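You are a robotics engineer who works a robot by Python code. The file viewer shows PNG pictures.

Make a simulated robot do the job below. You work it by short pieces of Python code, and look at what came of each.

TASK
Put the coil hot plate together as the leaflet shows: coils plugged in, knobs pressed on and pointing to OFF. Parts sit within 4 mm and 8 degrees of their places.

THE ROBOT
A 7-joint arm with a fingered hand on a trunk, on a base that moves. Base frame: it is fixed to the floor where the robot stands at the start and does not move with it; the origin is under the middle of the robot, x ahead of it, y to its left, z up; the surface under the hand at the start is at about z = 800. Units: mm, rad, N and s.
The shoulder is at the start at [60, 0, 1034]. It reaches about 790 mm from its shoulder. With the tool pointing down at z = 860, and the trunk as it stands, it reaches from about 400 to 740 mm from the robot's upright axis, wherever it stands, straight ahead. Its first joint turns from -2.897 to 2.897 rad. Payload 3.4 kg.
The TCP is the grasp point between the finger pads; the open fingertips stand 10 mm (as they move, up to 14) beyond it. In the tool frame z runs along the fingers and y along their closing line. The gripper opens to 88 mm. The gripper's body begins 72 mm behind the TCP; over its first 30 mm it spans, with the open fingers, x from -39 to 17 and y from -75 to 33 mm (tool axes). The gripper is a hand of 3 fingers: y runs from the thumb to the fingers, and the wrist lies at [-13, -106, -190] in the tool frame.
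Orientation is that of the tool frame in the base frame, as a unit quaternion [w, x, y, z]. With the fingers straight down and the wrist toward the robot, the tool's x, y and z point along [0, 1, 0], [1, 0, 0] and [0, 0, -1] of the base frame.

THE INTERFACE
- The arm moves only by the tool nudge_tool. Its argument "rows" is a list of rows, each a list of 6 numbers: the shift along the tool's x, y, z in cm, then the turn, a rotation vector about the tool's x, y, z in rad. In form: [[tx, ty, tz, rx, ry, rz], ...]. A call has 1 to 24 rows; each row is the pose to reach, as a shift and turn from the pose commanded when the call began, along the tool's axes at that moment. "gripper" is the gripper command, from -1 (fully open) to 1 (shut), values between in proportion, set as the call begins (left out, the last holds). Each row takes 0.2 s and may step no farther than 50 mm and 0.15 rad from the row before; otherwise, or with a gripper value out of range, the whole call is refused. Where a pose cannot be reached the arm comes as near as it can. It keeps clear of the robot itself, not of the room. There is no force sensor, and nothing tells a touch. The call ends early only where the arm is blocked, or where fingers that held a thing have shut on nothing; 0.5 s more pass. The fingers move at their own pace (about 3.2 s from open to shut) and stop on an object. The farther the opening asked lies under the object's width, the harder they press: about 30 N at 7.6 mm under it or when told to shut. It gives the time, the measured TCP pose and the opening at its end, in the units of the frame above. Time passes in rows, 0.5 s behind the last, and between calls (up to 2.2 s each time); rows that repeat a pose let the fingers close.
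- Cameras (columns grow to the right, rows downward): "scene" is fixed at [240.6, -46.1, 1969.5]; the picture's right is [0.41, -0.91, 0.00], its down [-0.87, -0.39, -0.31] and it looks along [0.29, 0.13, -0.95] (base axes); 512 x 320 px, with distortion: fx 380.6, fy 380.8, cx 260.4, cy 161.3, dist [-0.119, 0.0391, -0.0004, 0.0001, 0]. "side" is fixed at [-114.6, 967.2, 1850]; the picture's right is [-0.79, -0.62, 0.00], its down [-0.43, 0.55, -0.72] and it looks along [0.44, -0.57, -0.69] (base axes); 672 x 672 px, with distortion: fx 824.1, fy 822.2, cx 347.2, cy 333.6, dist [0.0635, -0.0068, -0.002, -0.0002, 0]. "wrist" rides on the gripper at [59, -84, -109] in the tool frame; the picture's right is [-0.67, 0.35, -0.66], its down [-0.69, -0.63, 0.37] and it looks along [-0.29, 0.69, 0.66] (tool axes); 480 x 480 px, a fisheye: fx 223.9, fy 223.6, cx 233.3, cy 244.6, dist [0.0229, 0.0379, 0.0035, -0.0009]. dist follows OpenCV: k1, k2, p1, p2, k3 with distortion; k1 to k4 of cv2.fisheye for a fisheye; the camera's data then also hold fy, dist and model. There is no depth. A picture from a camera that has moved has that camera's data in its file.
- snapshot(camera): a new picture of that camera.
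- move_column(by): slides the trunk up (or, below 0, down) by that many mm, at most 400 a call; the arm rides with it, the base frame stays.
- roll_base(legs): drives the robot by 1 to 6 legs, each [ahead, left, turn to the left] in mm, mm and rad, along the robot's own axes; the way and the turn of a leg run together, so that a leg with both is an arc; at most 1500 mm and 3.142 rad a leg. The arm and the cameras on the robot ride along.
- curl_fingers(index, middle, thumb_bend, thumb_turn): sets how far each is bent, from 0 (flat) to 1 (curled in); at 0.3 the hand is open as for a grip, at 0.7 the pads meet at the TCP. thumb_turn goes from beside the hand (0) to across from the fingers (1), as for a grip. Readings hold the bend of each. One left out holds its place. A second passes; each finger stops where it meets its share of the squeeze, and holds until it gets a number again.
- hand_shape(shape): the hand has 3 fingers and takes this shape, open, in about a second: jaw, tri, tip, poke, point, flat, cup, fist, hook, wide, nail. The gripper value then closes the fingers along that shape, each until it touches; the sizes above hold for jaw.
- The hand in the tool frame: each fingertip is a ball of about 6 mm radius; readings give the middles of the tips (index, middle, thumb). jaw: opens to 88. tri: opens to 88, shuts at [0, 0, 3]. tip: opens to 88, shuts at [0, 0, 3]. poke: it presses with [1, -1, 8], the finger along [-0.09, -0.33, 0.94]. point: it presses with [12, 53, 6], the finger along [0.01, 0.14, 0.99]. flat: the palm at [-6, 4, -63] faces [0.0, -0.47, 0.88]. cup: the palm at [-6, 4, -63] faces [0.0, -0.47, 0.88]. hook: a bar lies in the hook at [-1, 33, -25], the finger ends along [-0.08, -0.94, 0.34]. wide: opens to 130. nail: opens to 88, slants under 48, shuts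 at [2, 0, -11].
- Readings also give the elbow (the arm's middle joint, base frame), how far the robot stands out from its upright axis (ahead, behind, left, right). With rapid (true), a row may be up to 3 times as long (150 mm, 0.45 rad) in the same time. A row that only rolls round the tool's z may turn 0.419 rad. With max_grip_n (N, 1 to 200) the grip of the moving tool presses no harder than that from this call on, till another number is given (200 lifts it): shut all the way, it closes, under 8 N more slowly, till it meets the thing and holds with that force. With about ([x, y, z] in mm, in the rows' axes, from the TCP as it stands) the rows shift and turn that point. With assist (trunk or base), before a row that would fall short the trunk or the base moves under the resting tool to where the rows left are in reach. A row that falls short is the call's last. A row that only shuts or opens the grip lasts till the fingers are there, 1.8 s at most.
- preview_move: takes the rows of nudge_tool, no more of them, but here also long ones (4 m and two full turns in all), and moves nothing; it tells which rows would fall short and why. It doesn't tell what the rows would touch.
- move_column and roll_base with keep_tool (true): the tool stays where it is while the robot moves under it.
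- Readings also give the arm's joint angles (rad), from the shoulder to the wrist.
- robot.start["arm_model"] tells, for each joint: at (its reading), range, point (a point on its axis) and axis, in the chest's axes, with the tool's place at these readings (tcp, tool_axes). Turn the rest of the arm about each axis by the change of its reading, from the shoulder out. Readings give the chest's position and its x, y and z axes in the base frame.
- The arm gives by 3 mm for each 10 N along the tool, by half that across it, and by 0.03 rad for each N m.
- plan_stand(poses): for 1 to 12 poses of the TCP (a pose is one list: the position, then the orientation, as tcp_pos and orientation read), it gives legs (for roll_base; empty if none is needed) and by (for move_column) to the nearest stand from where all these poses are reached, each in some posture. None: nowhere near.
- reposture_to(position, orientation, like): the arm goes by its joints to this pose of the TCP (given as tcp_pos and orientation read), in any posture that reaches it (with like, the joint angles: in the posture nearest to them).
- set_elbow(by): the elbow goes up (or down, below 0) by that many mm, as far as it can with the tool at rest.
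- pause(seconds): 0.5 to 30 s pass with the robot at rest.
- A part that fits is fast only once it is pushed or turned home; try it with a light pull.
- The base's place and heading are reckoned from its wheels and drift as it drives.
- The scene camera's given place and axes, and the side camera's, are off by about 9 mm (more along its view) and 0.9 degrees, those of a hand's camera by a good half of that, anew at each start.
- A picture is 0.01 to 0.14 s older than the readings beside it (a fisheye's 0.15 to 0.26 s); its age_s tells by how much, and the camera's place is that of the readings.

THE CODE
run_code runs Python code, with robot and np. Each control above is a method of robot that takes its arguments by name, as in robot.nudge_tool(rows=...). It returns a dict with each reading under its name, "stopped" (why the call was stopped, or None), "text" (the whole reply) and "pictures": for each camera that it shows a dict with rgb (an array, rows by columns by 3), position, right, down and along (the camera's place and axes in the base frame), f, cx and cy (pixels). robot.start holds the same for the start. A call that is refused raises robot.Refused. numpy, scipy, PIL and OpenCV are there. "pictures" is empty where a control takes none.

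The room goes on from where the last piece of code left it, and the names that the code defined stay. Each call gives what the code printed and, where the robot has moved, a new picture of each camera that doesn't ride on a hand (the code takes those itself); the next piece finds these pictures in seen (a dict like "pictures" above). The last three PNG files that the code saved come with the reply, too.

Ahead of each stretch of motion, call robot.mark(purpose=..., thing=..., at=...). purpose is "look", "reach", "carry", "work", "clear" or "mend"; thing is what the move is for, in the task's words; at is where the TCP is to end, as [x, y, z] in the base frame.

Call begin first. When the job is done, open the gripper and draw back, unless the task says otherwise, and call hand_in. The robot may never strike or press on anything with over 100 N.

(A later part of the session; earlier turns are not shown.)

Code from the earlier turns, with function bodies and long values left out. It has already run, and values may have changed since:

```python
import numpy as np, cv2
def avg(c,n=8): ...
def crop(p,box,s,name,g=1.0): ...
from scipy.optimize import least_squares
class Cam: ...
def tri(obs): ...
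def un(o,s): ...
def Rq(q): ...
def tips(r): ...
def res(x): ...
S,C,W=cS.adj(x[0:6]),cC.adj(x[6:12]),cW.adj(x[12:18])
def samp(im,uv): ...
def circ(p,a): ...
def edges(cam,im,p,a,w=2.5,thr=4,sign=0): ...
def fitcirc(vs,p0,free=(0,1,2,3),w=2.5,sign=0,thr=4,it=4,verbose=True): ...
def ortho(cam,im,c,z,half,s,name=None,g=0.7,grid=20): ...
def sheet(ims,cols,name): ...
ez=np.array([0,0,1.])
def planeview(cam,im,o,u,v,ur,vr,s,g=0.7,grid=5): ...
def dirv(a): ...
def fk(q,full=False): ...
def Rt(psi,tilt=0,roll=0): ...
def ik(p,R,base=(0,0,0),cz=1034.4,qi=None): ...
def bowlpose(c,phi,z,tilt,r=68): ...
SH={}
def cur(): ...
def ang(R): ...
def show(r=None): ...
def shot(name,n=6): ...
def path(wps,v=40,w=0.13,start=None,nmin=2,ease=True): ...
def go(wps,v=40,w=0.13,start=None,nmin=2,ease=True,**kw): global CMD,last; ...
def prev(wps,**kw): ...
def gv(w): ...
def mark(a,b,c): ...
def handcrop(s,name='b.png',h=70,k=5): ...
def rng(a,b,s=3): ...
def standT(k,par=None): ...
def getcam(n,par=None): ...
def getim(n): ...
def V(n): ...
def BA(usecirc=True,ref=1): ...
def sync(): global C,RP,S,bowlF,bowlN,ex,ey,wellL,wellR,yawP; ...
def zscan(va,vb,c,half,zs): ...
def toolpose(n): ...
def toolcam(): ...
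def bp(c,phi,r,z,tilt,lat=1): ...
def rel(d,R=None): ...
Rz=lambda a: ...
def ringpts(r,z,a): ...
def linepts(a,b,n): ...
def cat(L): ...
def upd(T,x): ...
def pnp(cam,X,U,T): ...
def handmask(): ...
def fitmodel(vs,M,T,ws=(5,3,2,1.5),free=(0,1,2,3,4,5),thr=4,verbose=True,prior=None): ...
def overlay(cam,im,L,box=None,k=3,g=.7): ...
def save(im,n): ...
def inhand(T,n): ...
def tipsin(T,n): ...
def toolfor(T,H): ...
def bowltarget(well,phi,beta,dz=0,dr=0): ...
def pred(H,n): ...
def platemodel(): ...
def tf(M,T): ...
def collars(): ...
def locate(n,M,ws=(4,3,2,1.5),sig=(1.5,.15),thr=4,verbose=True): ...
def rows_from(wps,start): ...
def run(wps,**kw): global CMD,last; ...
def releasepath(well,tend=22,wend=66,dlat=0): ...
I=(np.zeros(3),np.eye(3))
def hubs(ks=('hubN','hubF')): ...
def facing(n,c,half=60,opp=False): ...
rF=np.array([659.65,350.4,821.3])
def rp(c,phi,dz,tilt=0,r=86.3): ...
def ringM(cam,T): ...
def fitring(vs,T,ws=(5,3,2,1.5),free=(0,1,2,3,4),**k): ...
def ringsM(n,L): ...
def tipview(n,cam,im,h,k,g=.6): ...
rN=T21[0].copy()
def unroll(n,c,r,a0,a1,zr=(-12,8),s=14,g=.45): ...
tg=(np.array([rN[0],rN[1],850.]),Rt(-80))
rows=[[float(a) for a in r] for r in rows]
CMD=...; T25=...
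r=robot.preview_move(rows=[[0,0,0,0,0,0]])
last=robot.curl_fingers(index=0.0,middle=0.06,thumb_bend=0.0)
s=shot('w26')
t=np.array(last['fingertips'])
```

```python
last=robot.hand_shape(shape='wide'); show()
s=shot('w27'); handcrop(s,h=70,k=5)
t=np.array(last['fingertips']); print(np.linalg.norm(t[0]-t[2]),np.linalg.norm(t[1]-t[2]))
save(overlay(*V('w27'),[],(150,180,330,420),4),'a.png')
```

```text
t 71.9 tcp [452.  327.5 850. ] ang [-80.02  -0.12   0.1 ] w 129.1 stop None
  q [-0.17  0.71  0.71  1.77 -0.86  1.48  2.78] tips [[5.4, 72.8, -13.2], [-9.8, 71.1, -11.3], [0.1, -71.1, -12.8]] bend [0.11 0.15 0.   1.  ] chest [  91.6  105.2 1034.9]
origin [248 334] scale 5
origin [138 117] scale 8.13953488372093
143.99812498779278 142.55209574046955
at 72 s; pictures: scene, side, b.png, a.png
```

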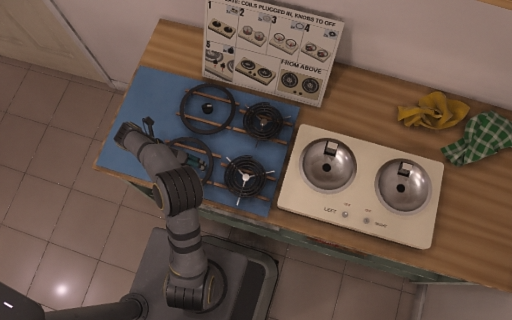

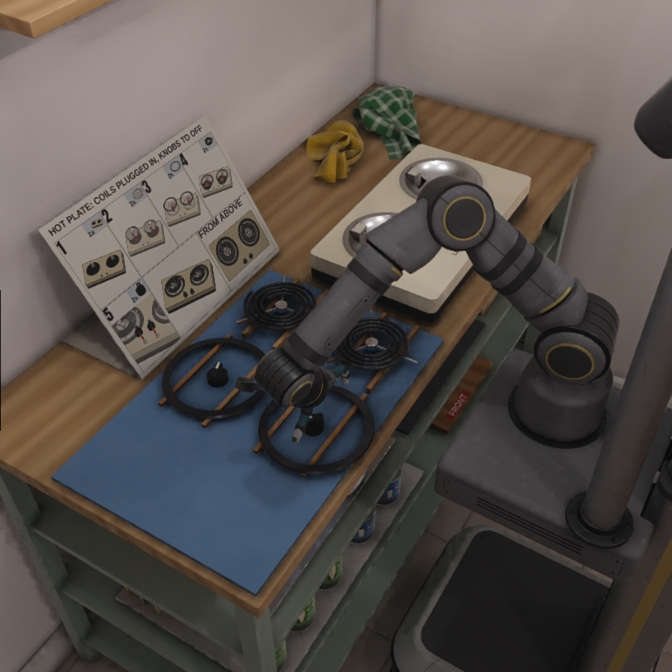

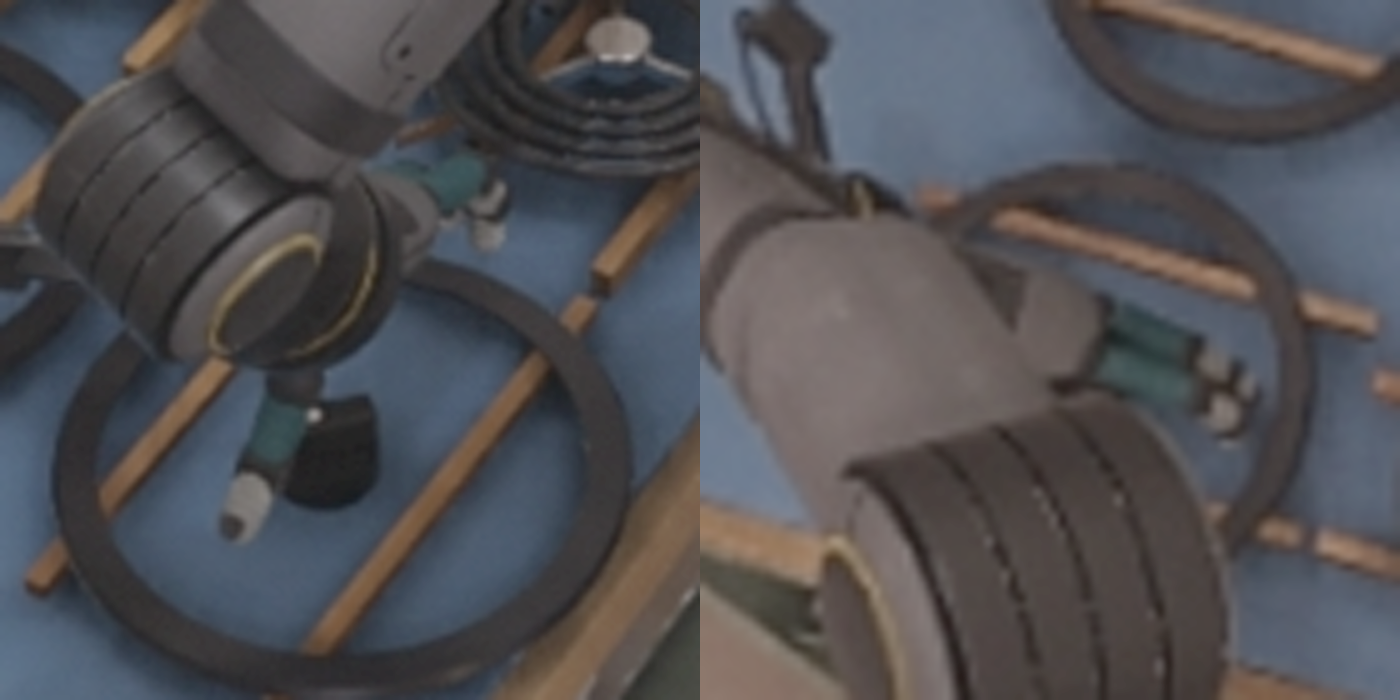

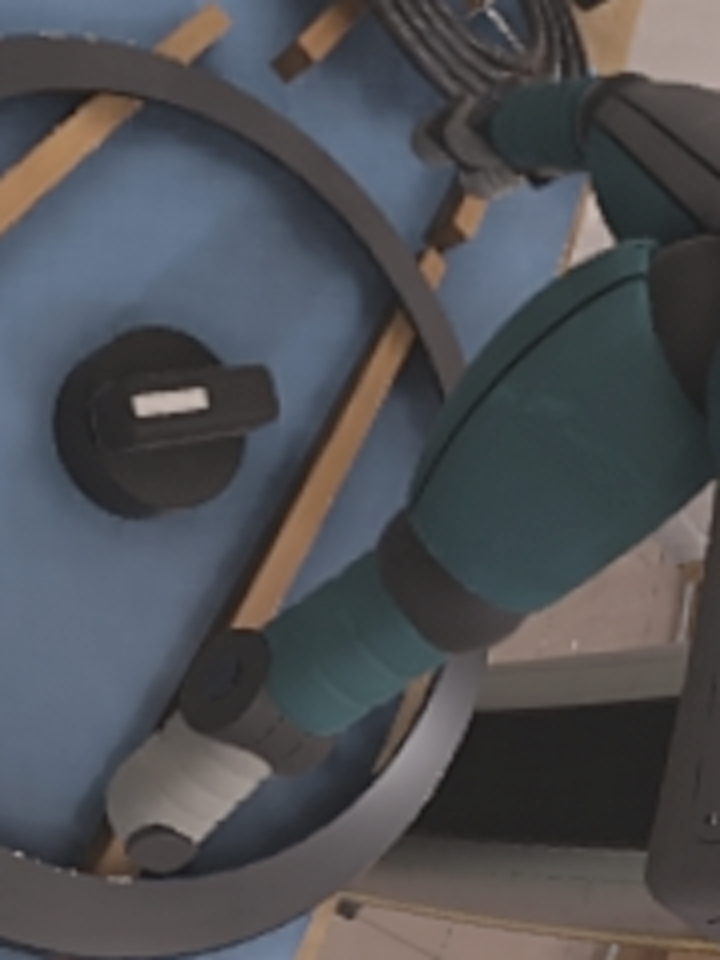

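```python
rN=np.array([T25[0][0],T25[0][1],821.1])
CMD=toolpose('w25')
def gw(w): return float(1-2*w/130.)
def xp(c,psi,dz,oy=3.0):
    R=Rt(psi,-1.1); return np.array(c[:3])+dz*ez-R@[-3.8,oy,-16.2],R
tg=xp(rN,-80,3.5,1)
mark('mend','trim ring',tg[0])
go([xp(rN,-80,24,1),tg],v=10,start=CMD,gripper=gw(120),max_grip_n=200)
s=shot('w28'); handcrop(s,h=70,k=5)
locate('w28',ringsM('w28',[rN,rF]),ws=(6,4,3,2,1.5)); print(tg[0],tipsin((rN,np.eye(3)),'w28'))
save(overlay(*V('w28'),[(ringsM('w28',[rN,rF]),I)],k=2),'a.png')
```

```text
t 73.4 tcp [458.6 332.6 809.9] ang [-80.02  -1.17   0.24] w 121.3 stop None
  q [-0.22  0.84  0.67  1.71 -0.94  1.46  2.83] tips [[4.4, 64.6, -7.5], [-8.6, 65.5, -6.8], [-0.7, -66.1, -8.6]] bend [0.18 0.19 0.   1.  ] chest [  91.7  105.3 1034.6]
origin [243 351] scale 5
origin [140 118] scale 8.13953488372093
loc w28 [ 1.39 -1.43 -0.65 -0.07 -0.1  -0.16] n 239 med 0.23 tcp [459.34 332.21 811.57] [-80.03  -1.08   0.09]
[458.65 332.5  808.38] [[ 64.76 -72.2   -0.81]
 [ 65.21 -83.7   -1.51]
 [ 66.64  96.77  -2.17]]
at 73 s; pictures: scene, side, b.png, a.png
```

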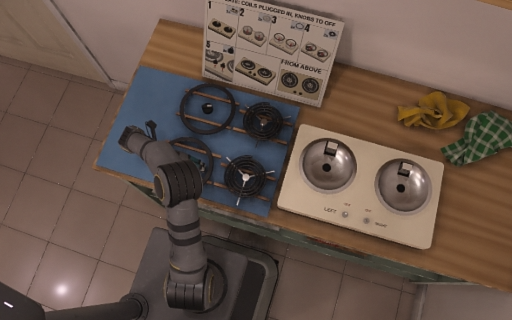

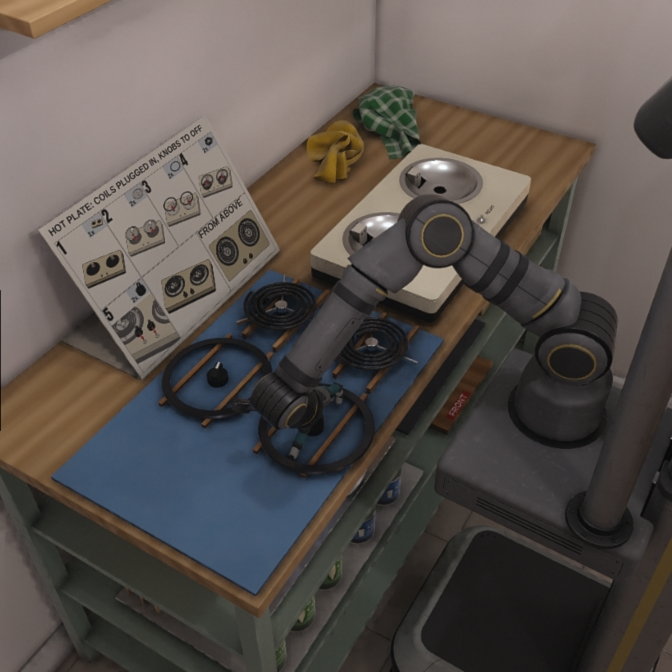

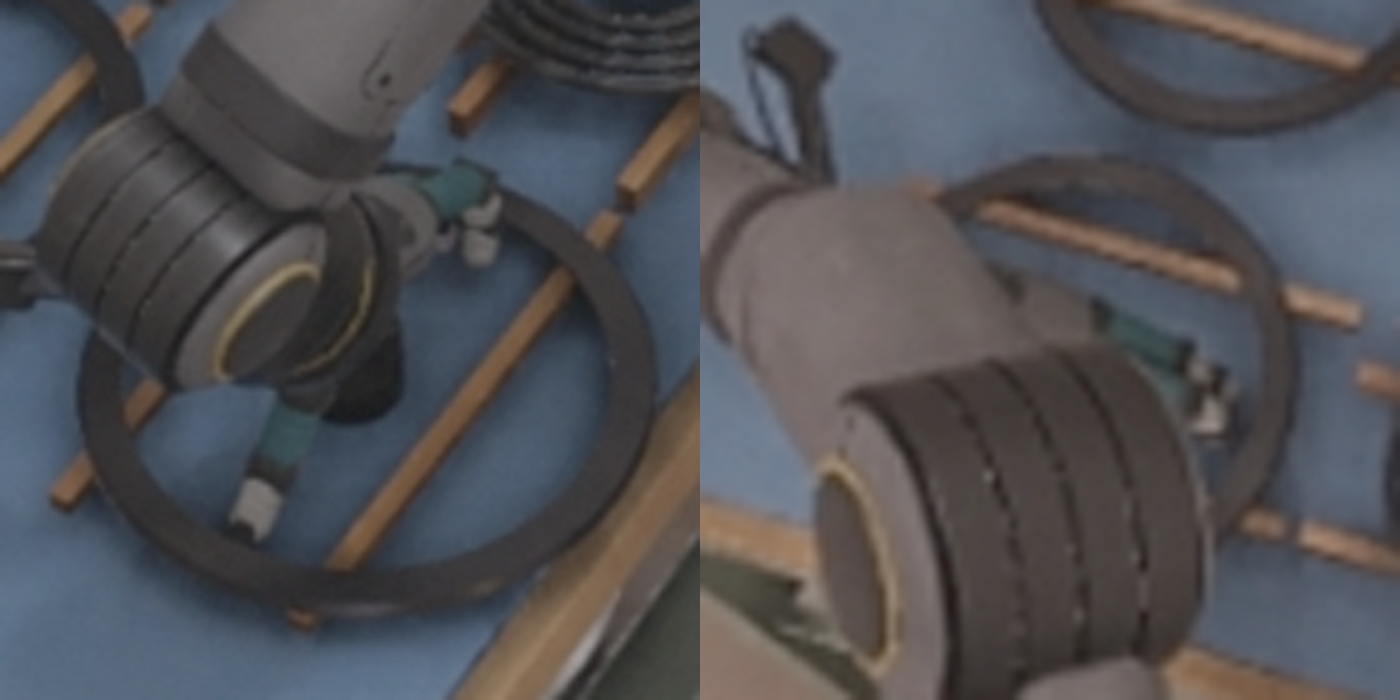

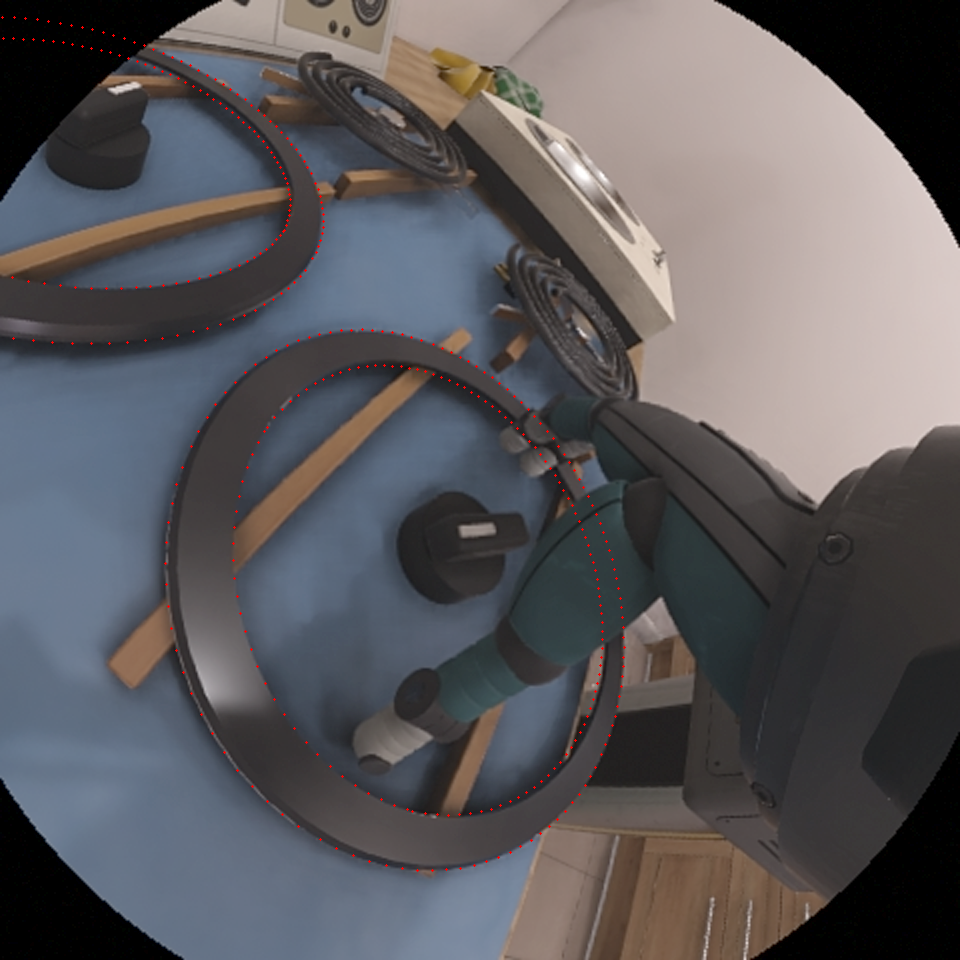

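```python
s=shot('w28b'); print(toolpose('w28b')[0])
locate('w28b',ringsM('w28b',[rN,rF]),ws=(6,4,3,2,1.5)); print(tg[0],tipsin((rN,np.eye(3)),'w28b'))
```

```text
[459.   332.84 809.86]
loc w28b [ 1.38 -1.42 -0.65 -0.06 -0.1  -0.16] n 240 med 0.25 tcp [459.35 332.21 811.57] [-80.02  -1.08   0.09]
[458.65 332.5  808.38] [[ 64.77 -72.2   -0.81]
 [ 65.21 -83.7   -1.51]
 [ 66.64  96.78  -2.19]]
at 73 s; pictures: none, as the robot has not moved
```

```python
tg=xp(rN,-80,0,2.5); d=tg[0]-toolpose('w28b')[0]; print(d)
go([rel(d+[0,0,.6])],v=2,nmin=3,ease=False,start=CMD,gripper=-1)
last=robot.curl_fingers(middle=0.05); show()
s=shot('w29'); handcrop(s,h=70,k=5)
T29s=fitring([(S,s['S']),(C,s['C'])],(rN,np.eye(3)),ws=(4,3,2,1.5))
T29=fitring([V('w29')],T29s,ws=(6,4,3,2,1.5)); print(tipsin(T29,'w29'),inhand(T29,'w29')[0])
save(overlay(*V('w29'),[(ringM(getcam('w29'),T29),T29)],(70,150,340,450),k=4),'a.png')
```

```text
[-0.96  1.77 -6.71]
t 74.5 tcp [457.6 334.7 802.9] ang [-79.9   -1.06   0.25] w 129.4 stop None
  q [-0.23  0.86  0.66  1.7  -0.94  1.45  2.84] tips [[4.9, 70.8, -12.3], [-8.8, 70.4, -11.0], [-0.3, -70.9, -12.2]] bend [0.13 0.15 0.   1.  ] chest [  91.6  105.3 1034.6]
t 75.9 tcp [457.6 334.3 802.7] ang [-80.02  -1.4    0.22] w 125.9 stop None
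  q [-0.24  0.86  0.66  1.7  -0.94  1.45  2.84] tips [[4.9, 70.8, -12.3], [-9.3, 89.9, -17.7], [-0.3, -70.9, -12.2]] bend [0.13 0.   0.   1.  ] chest [  91.6  105.2 1034.5]
origin [243 354] scale 5
origin [140 119] scale 8.13953488372093
fit [452.62 324.51 818.45] ypr [-0.01 -5.64  0.27] n [129, 116] med 0.57
fit [453.86 324.56 820.52] ypr [ 0.05 -5.2  -0.49] n [114] med 0.51
[[ 63.1  -71.11  -5.51]
 [ 81.54 -82.76   1.09]
 [ 79.49  96.69  -4.93]] [ -5.3    8.45 -16.83]
at 76 s; pictures: scene, side, b.png, a.png
```

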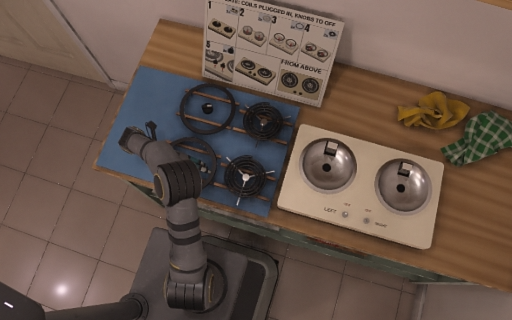

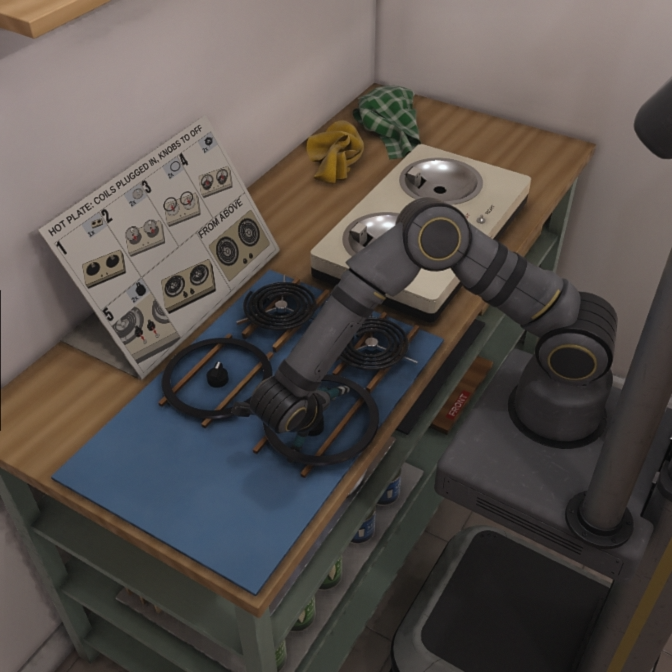

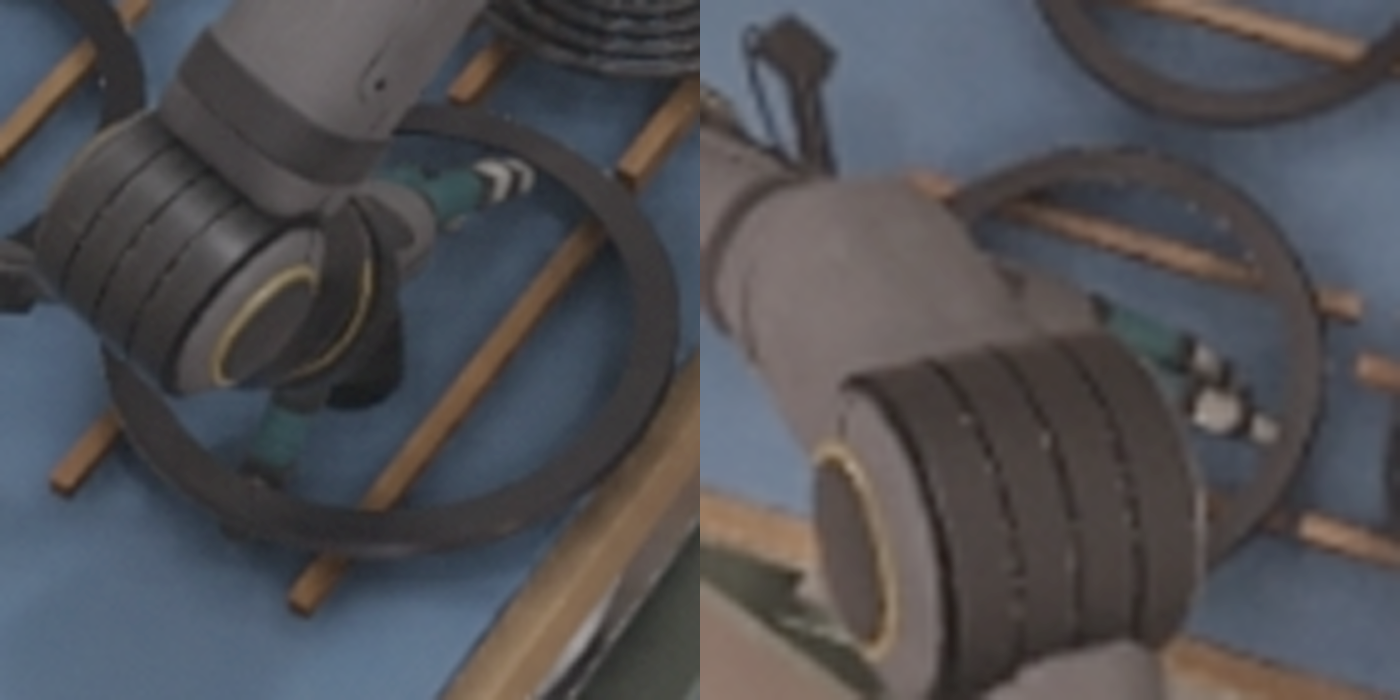

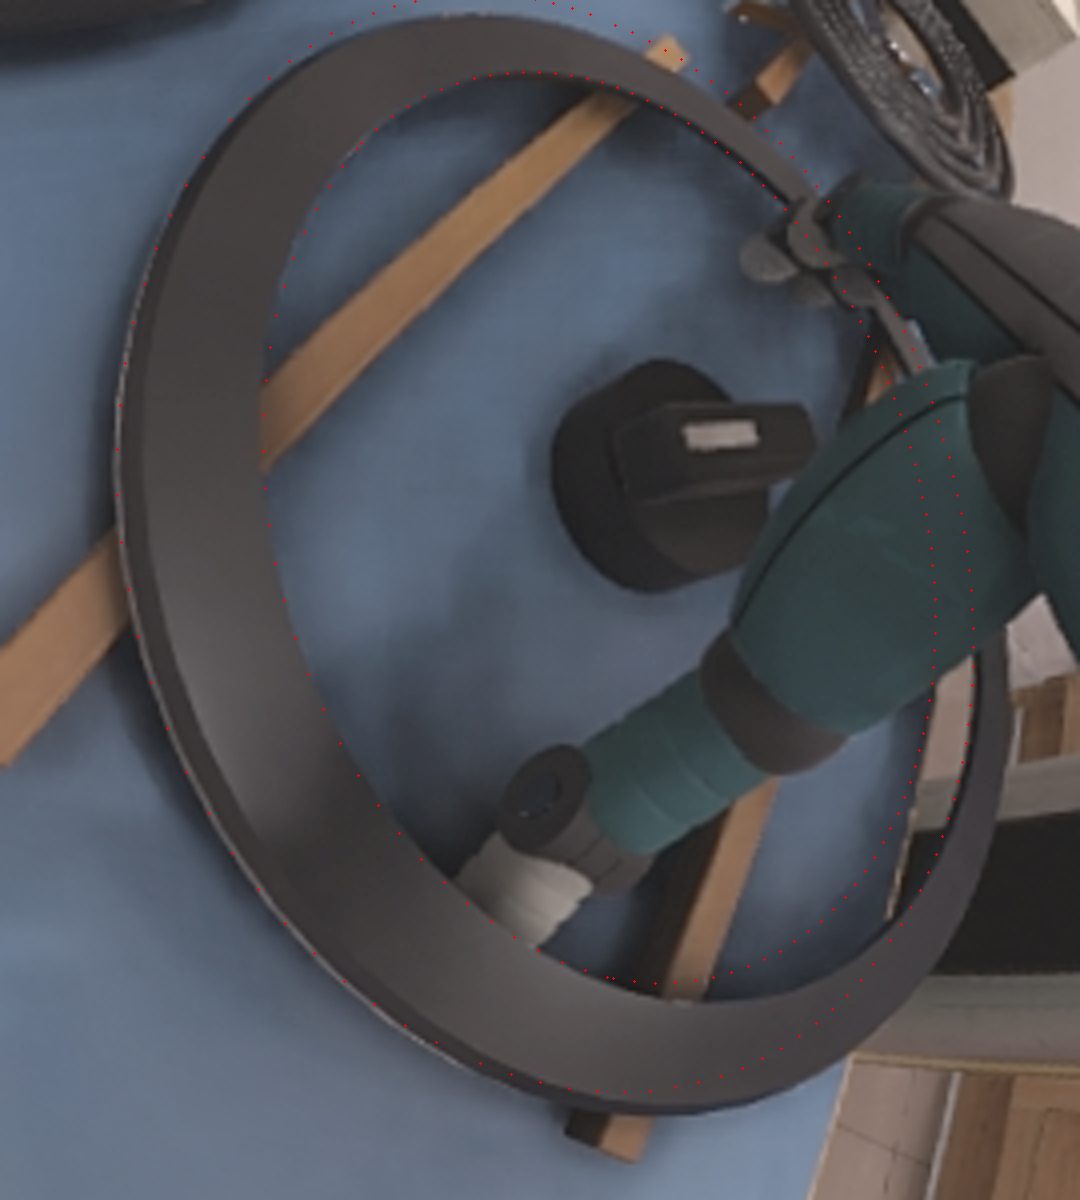

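```python
def ringsearch(vs,c0,n=24,spread=(6,6,4,4,4),seed=0):
    rg=np.random.default_rng(seed); best=None
    for i in range(n):
        x=rg.normal(size=5)*spread if i else np.zeros(5)
        try: T=fitring_q(vs,upd(c0,np.r_[x,0]))
        except Exception as e: continue
        sc=0
        for cam,im in vs:
            Mv=tf(ringM(cam,T),T); u=cam.proj(Mv[0]); t=cam.proj(Mv[0]+.3*Mv[1])-u; t/=np.linalg.norm(t,axis=1)[:,None]; nn=np.c_[t[:,1],-t[:,0]]
            sc+=np.minimum(np.linalg.norm(samp(im,u+.8*nn)-samp(im,u-.8*nn),axis=1),25).sum()
        if best is None or sc>best[0]: best=(sc,T)
    return fitring(vs,best[1],ws=(1.5,))
def fitring_q(vs,T):
    for w in (4,3,2): T=fitmodel([(c,im,ringM(c,T)) for c,im in vs],None,T,ws=(w,),free=(0,1,2,3,4),verbose=False)
    return T
s=SH['w29']
T29s=ringsearch([(S,s['S']),(C,s['C'])],(np.array([455,320,825.]),np.eye(3)))
locate('w29',ringsM('w29',[rF]))
T29=ringsearch([V('w29')],T29s,n=10,spread=(2,2,2,1,1)); print(tipsin(T29,'w29'),inhand(T29,'w29')[0])
sheet([overlay(*V('w29'),[(ringM(getcam('w29'),T29),T29)],(70,150,340,450),k=3),overlay(S,s['S'],[(ringM(S,T29s),T29s)],(250,360,390,480),k=6)],2,'a.png')
```

```text
fit [455.79 318.22 830.35] ypr [-0.12  0.17 -0.77] n [144, 137] med 0.35
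loc w29 [-0.47 -0.12 -1.82  0.01 -0.01 -0.06] n 97 med 0.22 tcp [458.38 334.91 804.42] [-79.99  -1.28  -0.01]
fit [453.36 324.8  827.29] ypr [-0.12 -1.99  1.54] n [110] med 0.3
[[ 62.61 -69.52  -8.18]
 [ 80.48 -81.8   -1.42]
 [ 80.2   95.9  -14.13]] [ -6.7    9.6  -22.66]
at 76 s; pictures: a.png
```

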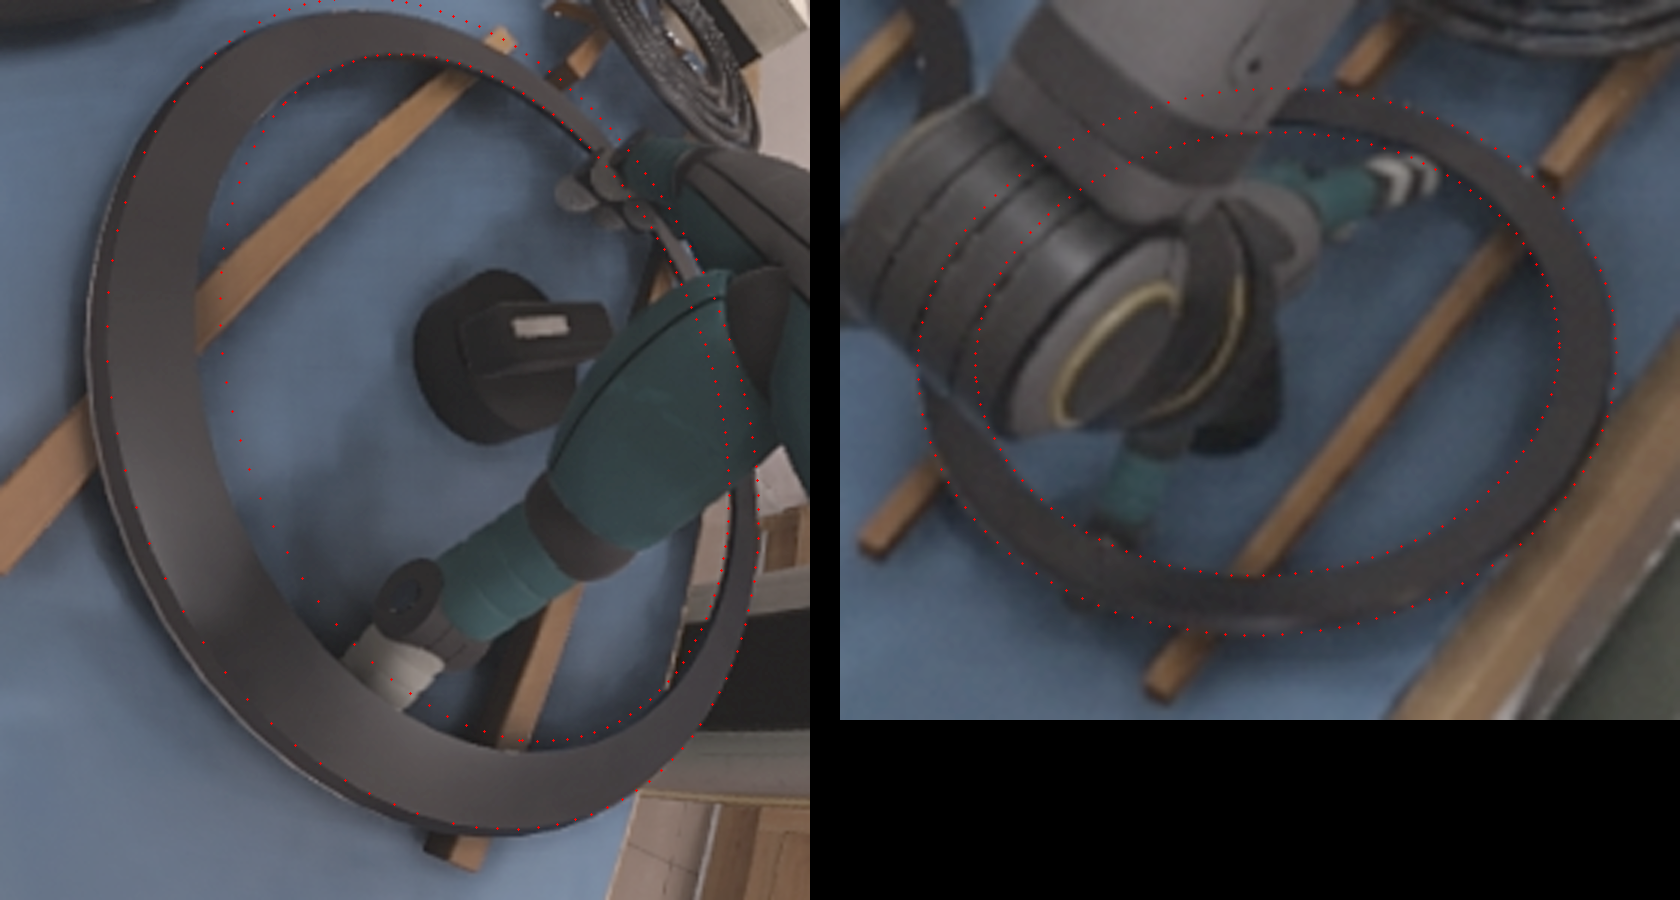

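```python
def ringmanual(cam,inner,outer,T):
    vi=cam.ray(inner); vo=cam.ray(outer)
    def f(x):
        p,R=upd(T,np.r_[x,0]); o=(cam.pos-p)@R
        def rad(v,z): d=v@R; q=o+d*((z-o[2])/d[:,2])[:,None]; return np.hypot(q[:,0],q[:,1])
        return np.r_[np.minimum(rad(vi,0),rad(vi,-2))-78.7,np.minimum(rad(vo,0)-92,rad(vo,-4.4)-94)]
    so=least_squares(f,np.zeros(5)); print('rms',np.sqrt(np.mean(so.fun**2))); return upd(T,np.r_[so.x,0])
def ringM(cam,T):
    d=(cam.pos-T[0])@T[1]; a=rng(0,360,3); n=np.c_[np.cos(np.radians(a)),np.sin(np.radians(a))]; fi=n@d[:2]-78.7; fo=(n@d[:2]-93)*4.4+2*d[2]
    return cat([ringpts(78.7,0,a[fi>0]),ringpts(78.7,-2,a[fi<=0]),ringpts(94,-4.4,a[fo>0]),ringpts(92,0,a[fo<=0])])
u=un((70,150),4)
T=ringmanual(getcam('w29'),[u(*q) for q in [(262,430),(272,560),(455,880),(600,977),(720,1001),(880,932),(280,290),(340,165),(440,92),(540,80)]],[u(*q) for q in [(115,480),(150,690),(260,895),(420,1045),(660,1113),(900,1005),(1005,720),(150,250),(280,80),(460,14),(640,52)]],T29)
T29=fitring([V('w29')],T,ws=(2,1.5)); print(tipsin(T29,'w29'),inhand(T29,'w29')[0])
T29s=fitring([(S,s['S']),(C,s['C'])],T29,ws=(2,1.5))
sheet([overlay(*V('w29'),[(ringM(getcam('w29'),T29),T29)],(70,150,340,450),k=3),overlay(S,s['S'],[(ringM(S,T29s),T29s)],(250,360,390,480),k=6)],2,'a.png')
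```

```text
rms 0.4750413457351306
fit [454.15 327.49 825.6 ] ypr [-0.12 -0.76  1.2 ] n [149] med 0.2
[[ 64.87 -70.8   -6.3 ]
 [ 83.01 -82.54   0.12]
 [ 77.68  96.46 -12.08]] [ -5.46   7.05 -21.02]
fit [455.36 324.88 821.07] ypr [-0.09 -2.01 -0.16] n [118, 134] med 0.6
at 76 s; pictures: a.png
```

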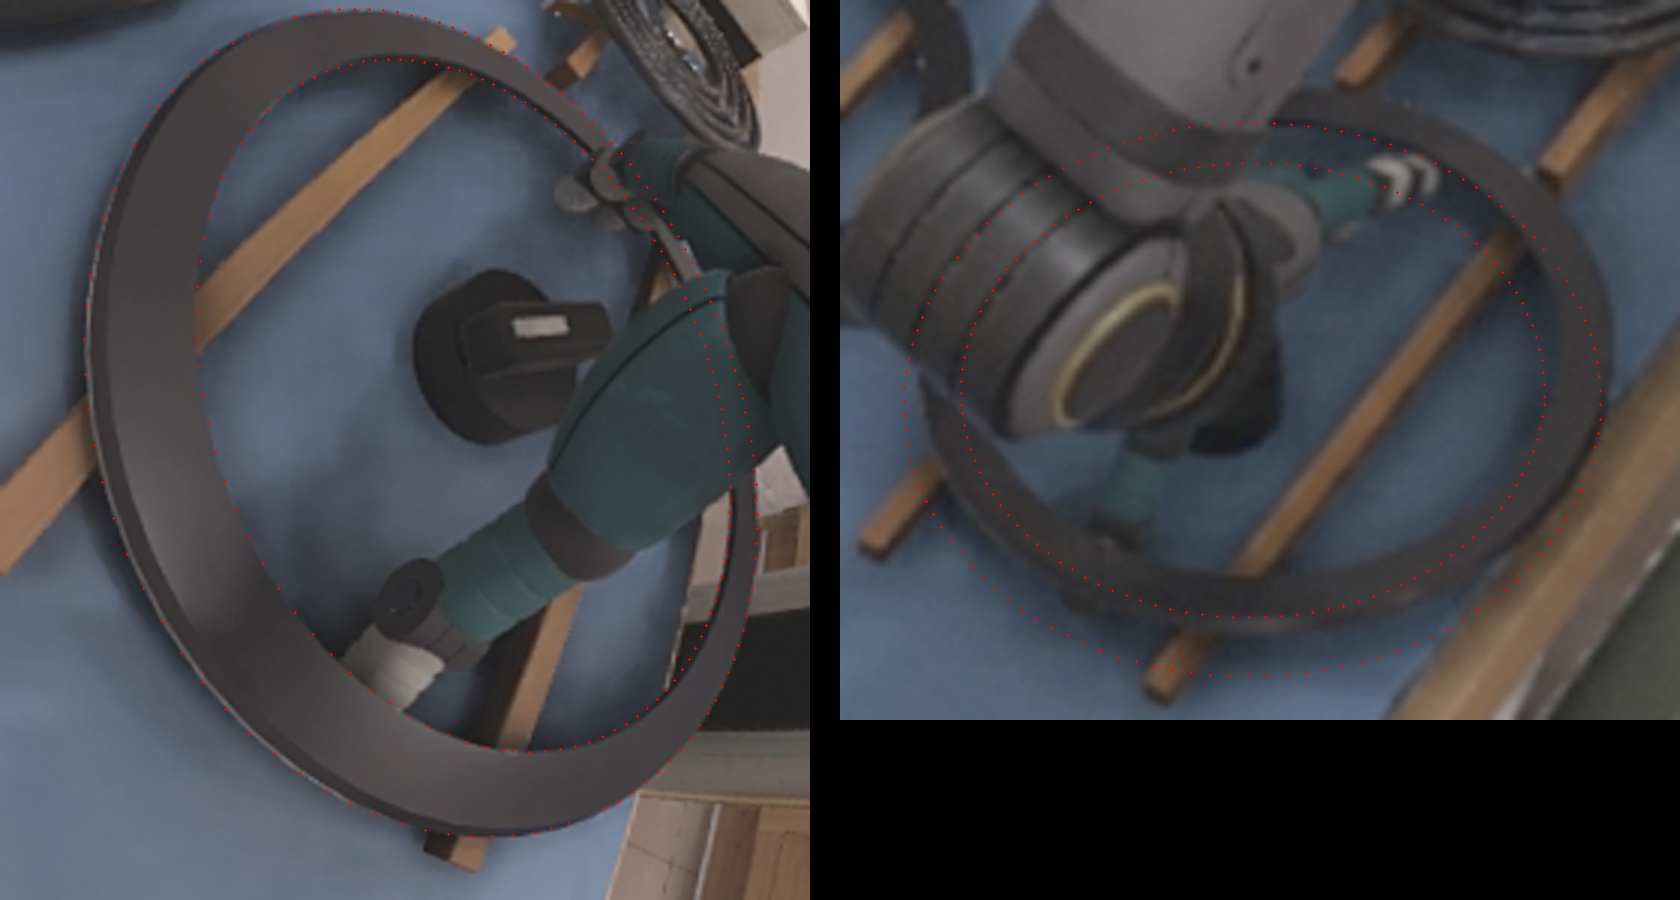

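```python
s=shot('w29b'); locate('w29b',ringsM('w29b',[rF]))
def nowtips():
    r=robot.preview_move(rows=[[0,0,0,0,0,0]]); return np.array(r['fingertips at the last pose, as now bent (base frame)'])
print(nowtips(),tips(last))
T29s=ringsearch([(S,s['S']),(C,s['C'])],(np.array([455.8,318,830.]),np.eye(3)),n=10)
T29=ringsearch([V('w29b')],T29s,n=10,spread=(2,2,2,1,1)); print(tipsin(T29,'w29b'),inhand(T29,'w29b')[0])
sheet([overlay(*V('w29b'),[(ringM(getcam('w29b'),T29),T29)],(70,130,340,450),k=3),overlay(S,s['S'],[(ringM(S,T29s),T29s)],(250,360,390,480),k=6)],2,'a.png')
```

```text
loc w29b [-0.76 -0.28 -1.32  0.06 -0.   -0.  ] n 90 med 0.13 tcp [458.71 334.5  804.  ] [-79.99  -1.34   0.04]
[[473. 267. 815.]
 [462. 243. 824.]
 [443. 405. 814.]] [[474.59 265.73 816.75]
 [463.88 244.59 822.55]
 [444.92 404.34 813.16]]
fit [455.01 318.8  831.91] ypr [ 0.03  0.11 -0.98] n [148, 140] med 0.42
fit [454.13 322.78 831.33] ypr [-0.21 -4.85  2.88] n [78] med 0.24
[[ 61.06 -70.23 -12.32]
 [ 78.99 -82.31  -4.55]
 [ 81.4   96.9  -20.1 ]] [ -6.53  11.38 -27.08]
at 76 s; pictures: scene, side, a.png
```

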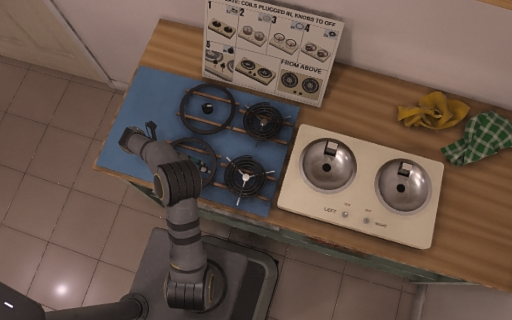

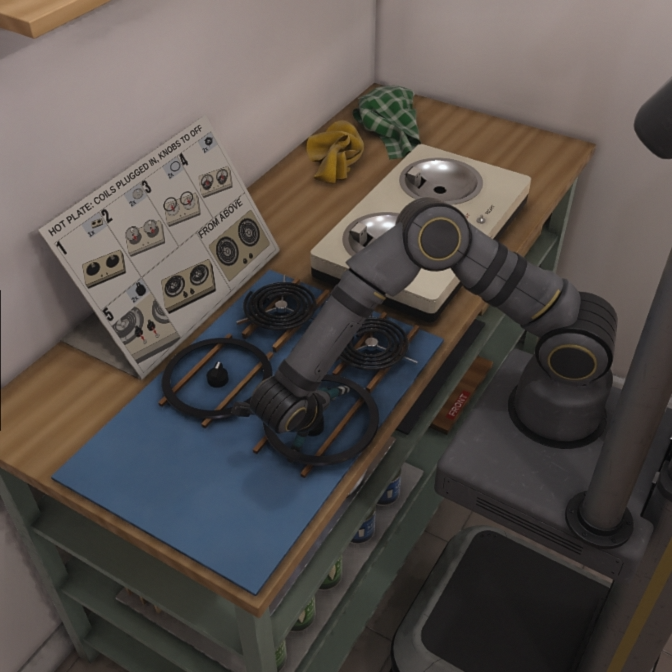

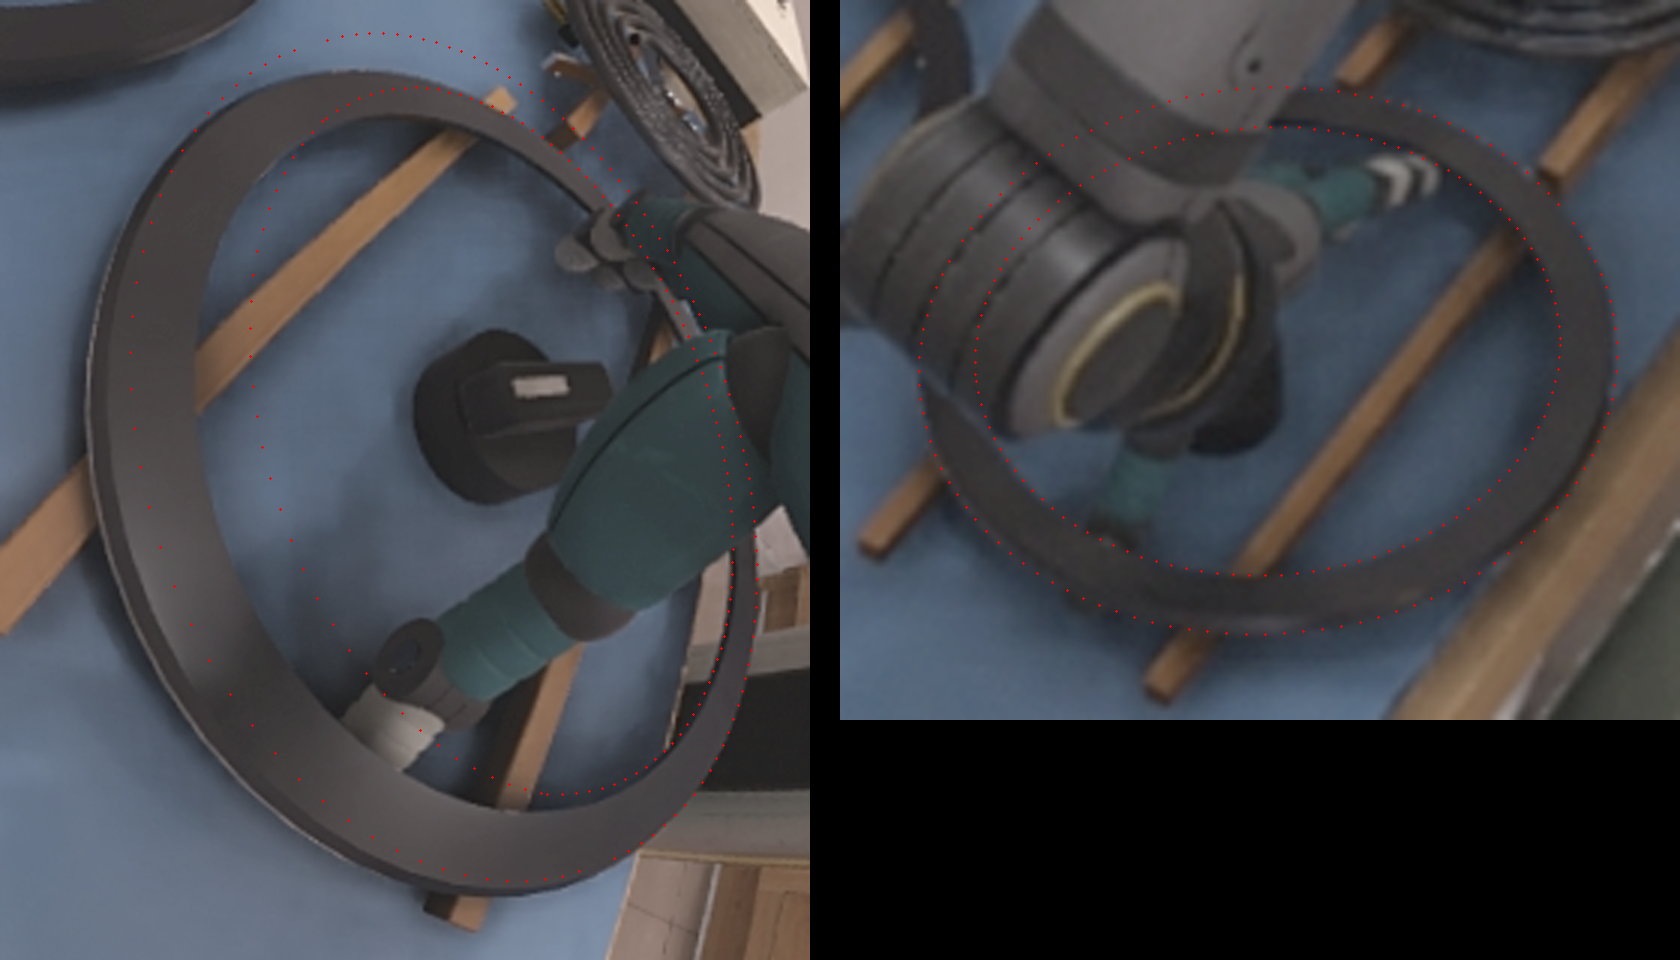

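```python
def ringmanual(L,T):
    def f(x):
        p,R=upd(T,np.r_[x,0]); r=[]
        for cam,inner,outer in L:
            o=(cam.pos-p)@R; vi=cam.ray(inner); vo=cam.ray(outer)
            def rad(v,z): d=v@R; q=o+d*((z-o[2])/d[:,2])[:,None]; return np.hypot(q[:,0],q[:,1])
            r+=[np.maximum(rad(vi,0),rad(vi,-2))-78.7,np.minimum(rad(vo,0)-92,rad(vo,-4.4)-94)]
        return np.concatenate(r)
    so=least_squares(f,np.zeros(5)); print('res',so.fun); return upd(T,np.r_[so.x,0])
u=un((70,150),4); us=un((250,360),6)
LW=(getcam('w29b'),[u(*q) for q in [(262,430),(272,560),(455,880),(600,977),(720,1001),(880,932),(280,290),(340,165),(440,92),(540,80)]],[u(*q) for q in [(115,480),(150,690),(260,895),(420,1045),(660,1113),(900,1005),(1005,720),(150,250),(280,80),(460,14),(640,52)]])
LS=(S,[us(a-840,b) for a,b in [(1250,576),(1060,505),(1450,520),(1563,340),(1500,180),(1330,125)]],[us(a-840,b) for a,b in [(1250,634),(1000,540),(1500,550),(1613,340),(1540,178),(1330,92)]])
T=ringmanual([LW],(np.array([454,325,826.]),np.eye(3))); print(T[0],T[1][:,2])
T=ringmanual([LS],(np.array([454,325,826.]),np.eye(3))); print(T[0],T[1][:,2])
T=ringmanual([LW,LS],(np.array([454,325,826.]),np.eye(3))); print(T[0],T[1][:,2],tipsin(T,'w29b'))
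sheet([overlay(*V('w29b'),[(ringM(getcam('w29b'),T),T)],(70,130,340,450),k=2.5),overlay(S,s['S'],[(ringM(S,T),T)],(250,360,390,480),k=5),overlay(C,s['C'],[(ringM(C,T),T)],(150,125,225,200),k=8)],3,'a.png')
```

```text
res [ 0.04  0.63 -0.4  -0.45 -0.07  0.93 -0.05  0.05  0.23 -0.12 -0.11  0.21  0.    0.05 -0.24 -0.09 -0.32  0.21 -0.36 -0.44  0.39]
[454.4  327.04 824.9 ] [-0.02 -0.02  1.  ]
res [-0.28 -0.93  1.09  0.46  3.37  1.05 -0.15  1.26 -0.21 -1.5  -2.14 -1.56]
[469.58 297.34 800.57] [0.05 0.1  0.99]
res [  1.41   2.7    4.18   5.23   5.69   3.03   0.67   0.25  -0.86  -3.54   2.47   3.68   4.63   5.81   5.88   1.77 -13.73   2.07   0.64  -2.02  -7.61  -4.15
  -8.23  -0.1    3.8   10.61   6.82  -4.29  -6.79  -1.6    1.89   4.87   4.09]
[456.47 321.56 827.7 ] [0.04 0.05 1.  ] [[ 58.56 -70.28 -11.56]
 [ 77.03 -83.4   -7.2 ]
 [ 84.1   96.79  -9.63]]
at 76 s; pictures: none, as the robot has not moved
```

```python
for c0 in [[455,316,837],[452,318,832]]:
    for L in [[LW],[LS]]:
        T=ringmanual(L,(np.array(c0,float),np.eye(3))); print(T[0],T[1][:,2])
fitring([(S,s['S'])],(rF,np.eye(3)),free=(0,1));fitring([(C,s['C'])],(rF,np.eye(3)),free=(0,1))
sheet([overlay(S,SH['w28']['S'],[],(240,350,390,490),k=5),overlay(S,s['S'],[],(240,350,390,490),k=5),overlay(C,SH['w28']['C'],[],(145,120,230,205),k=8),overlay(C,s['C'],[],(145,120,230,205),k=8)],2,'b.png')
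sheet([overlay(*V('w28'),[],(70,130,340,450),k=3),overlay(*V('w29b'),[],(70,130,340,450),k=3)],2,'c.png')
```

```text
res [ 0.04  0.63 -0.4  -0.45 -0.07  0.93 -0.05  0.05  0.23 -0.12 -0.11  0.21  0.    0.05 -0.24 -0.09 -0.32  0.21 -0.36 -0.44  0.39]
[454.4  327.04 824.9 ] [-0.02 -0.02  1.  ]
res [-0.28 -0.93  1.09  0.46  3.37  1.05 -0.15  1.26 -0.21 -1.5  -2.14 -1.56]
[469.58 297.34 800.57] [0.05 0.1  0.99]
res [ 0.04  0.63 -0.4  -0.45 -0.07  0.93 -0.05  0.05  0.23 -0.12 -0.11  0.21  0.    0.05 -0.24 -0.09 -0.32  0.21 -0.36 -0.44  0.39]
[454.4  327.04 824.9 ] [-0.02 -0.02  1.  ]
res [-0.28 -0.93  1.09  0.46  3.37  1.05 -0.15  1.26 -0.21 -1.5  -2.14 -1.56]
[469.58 297.34 800.57] [0.05 0.1  0.99]
fit [660.03 350.31 821.3 ] ypr [0. 0. 0.] n [201] med 0.29
fit [659.14 350.96 821.3 ] ypr [0. 0. 0.] n [218] med 0.2
at 76 s; pictures: b.png, c.png
```

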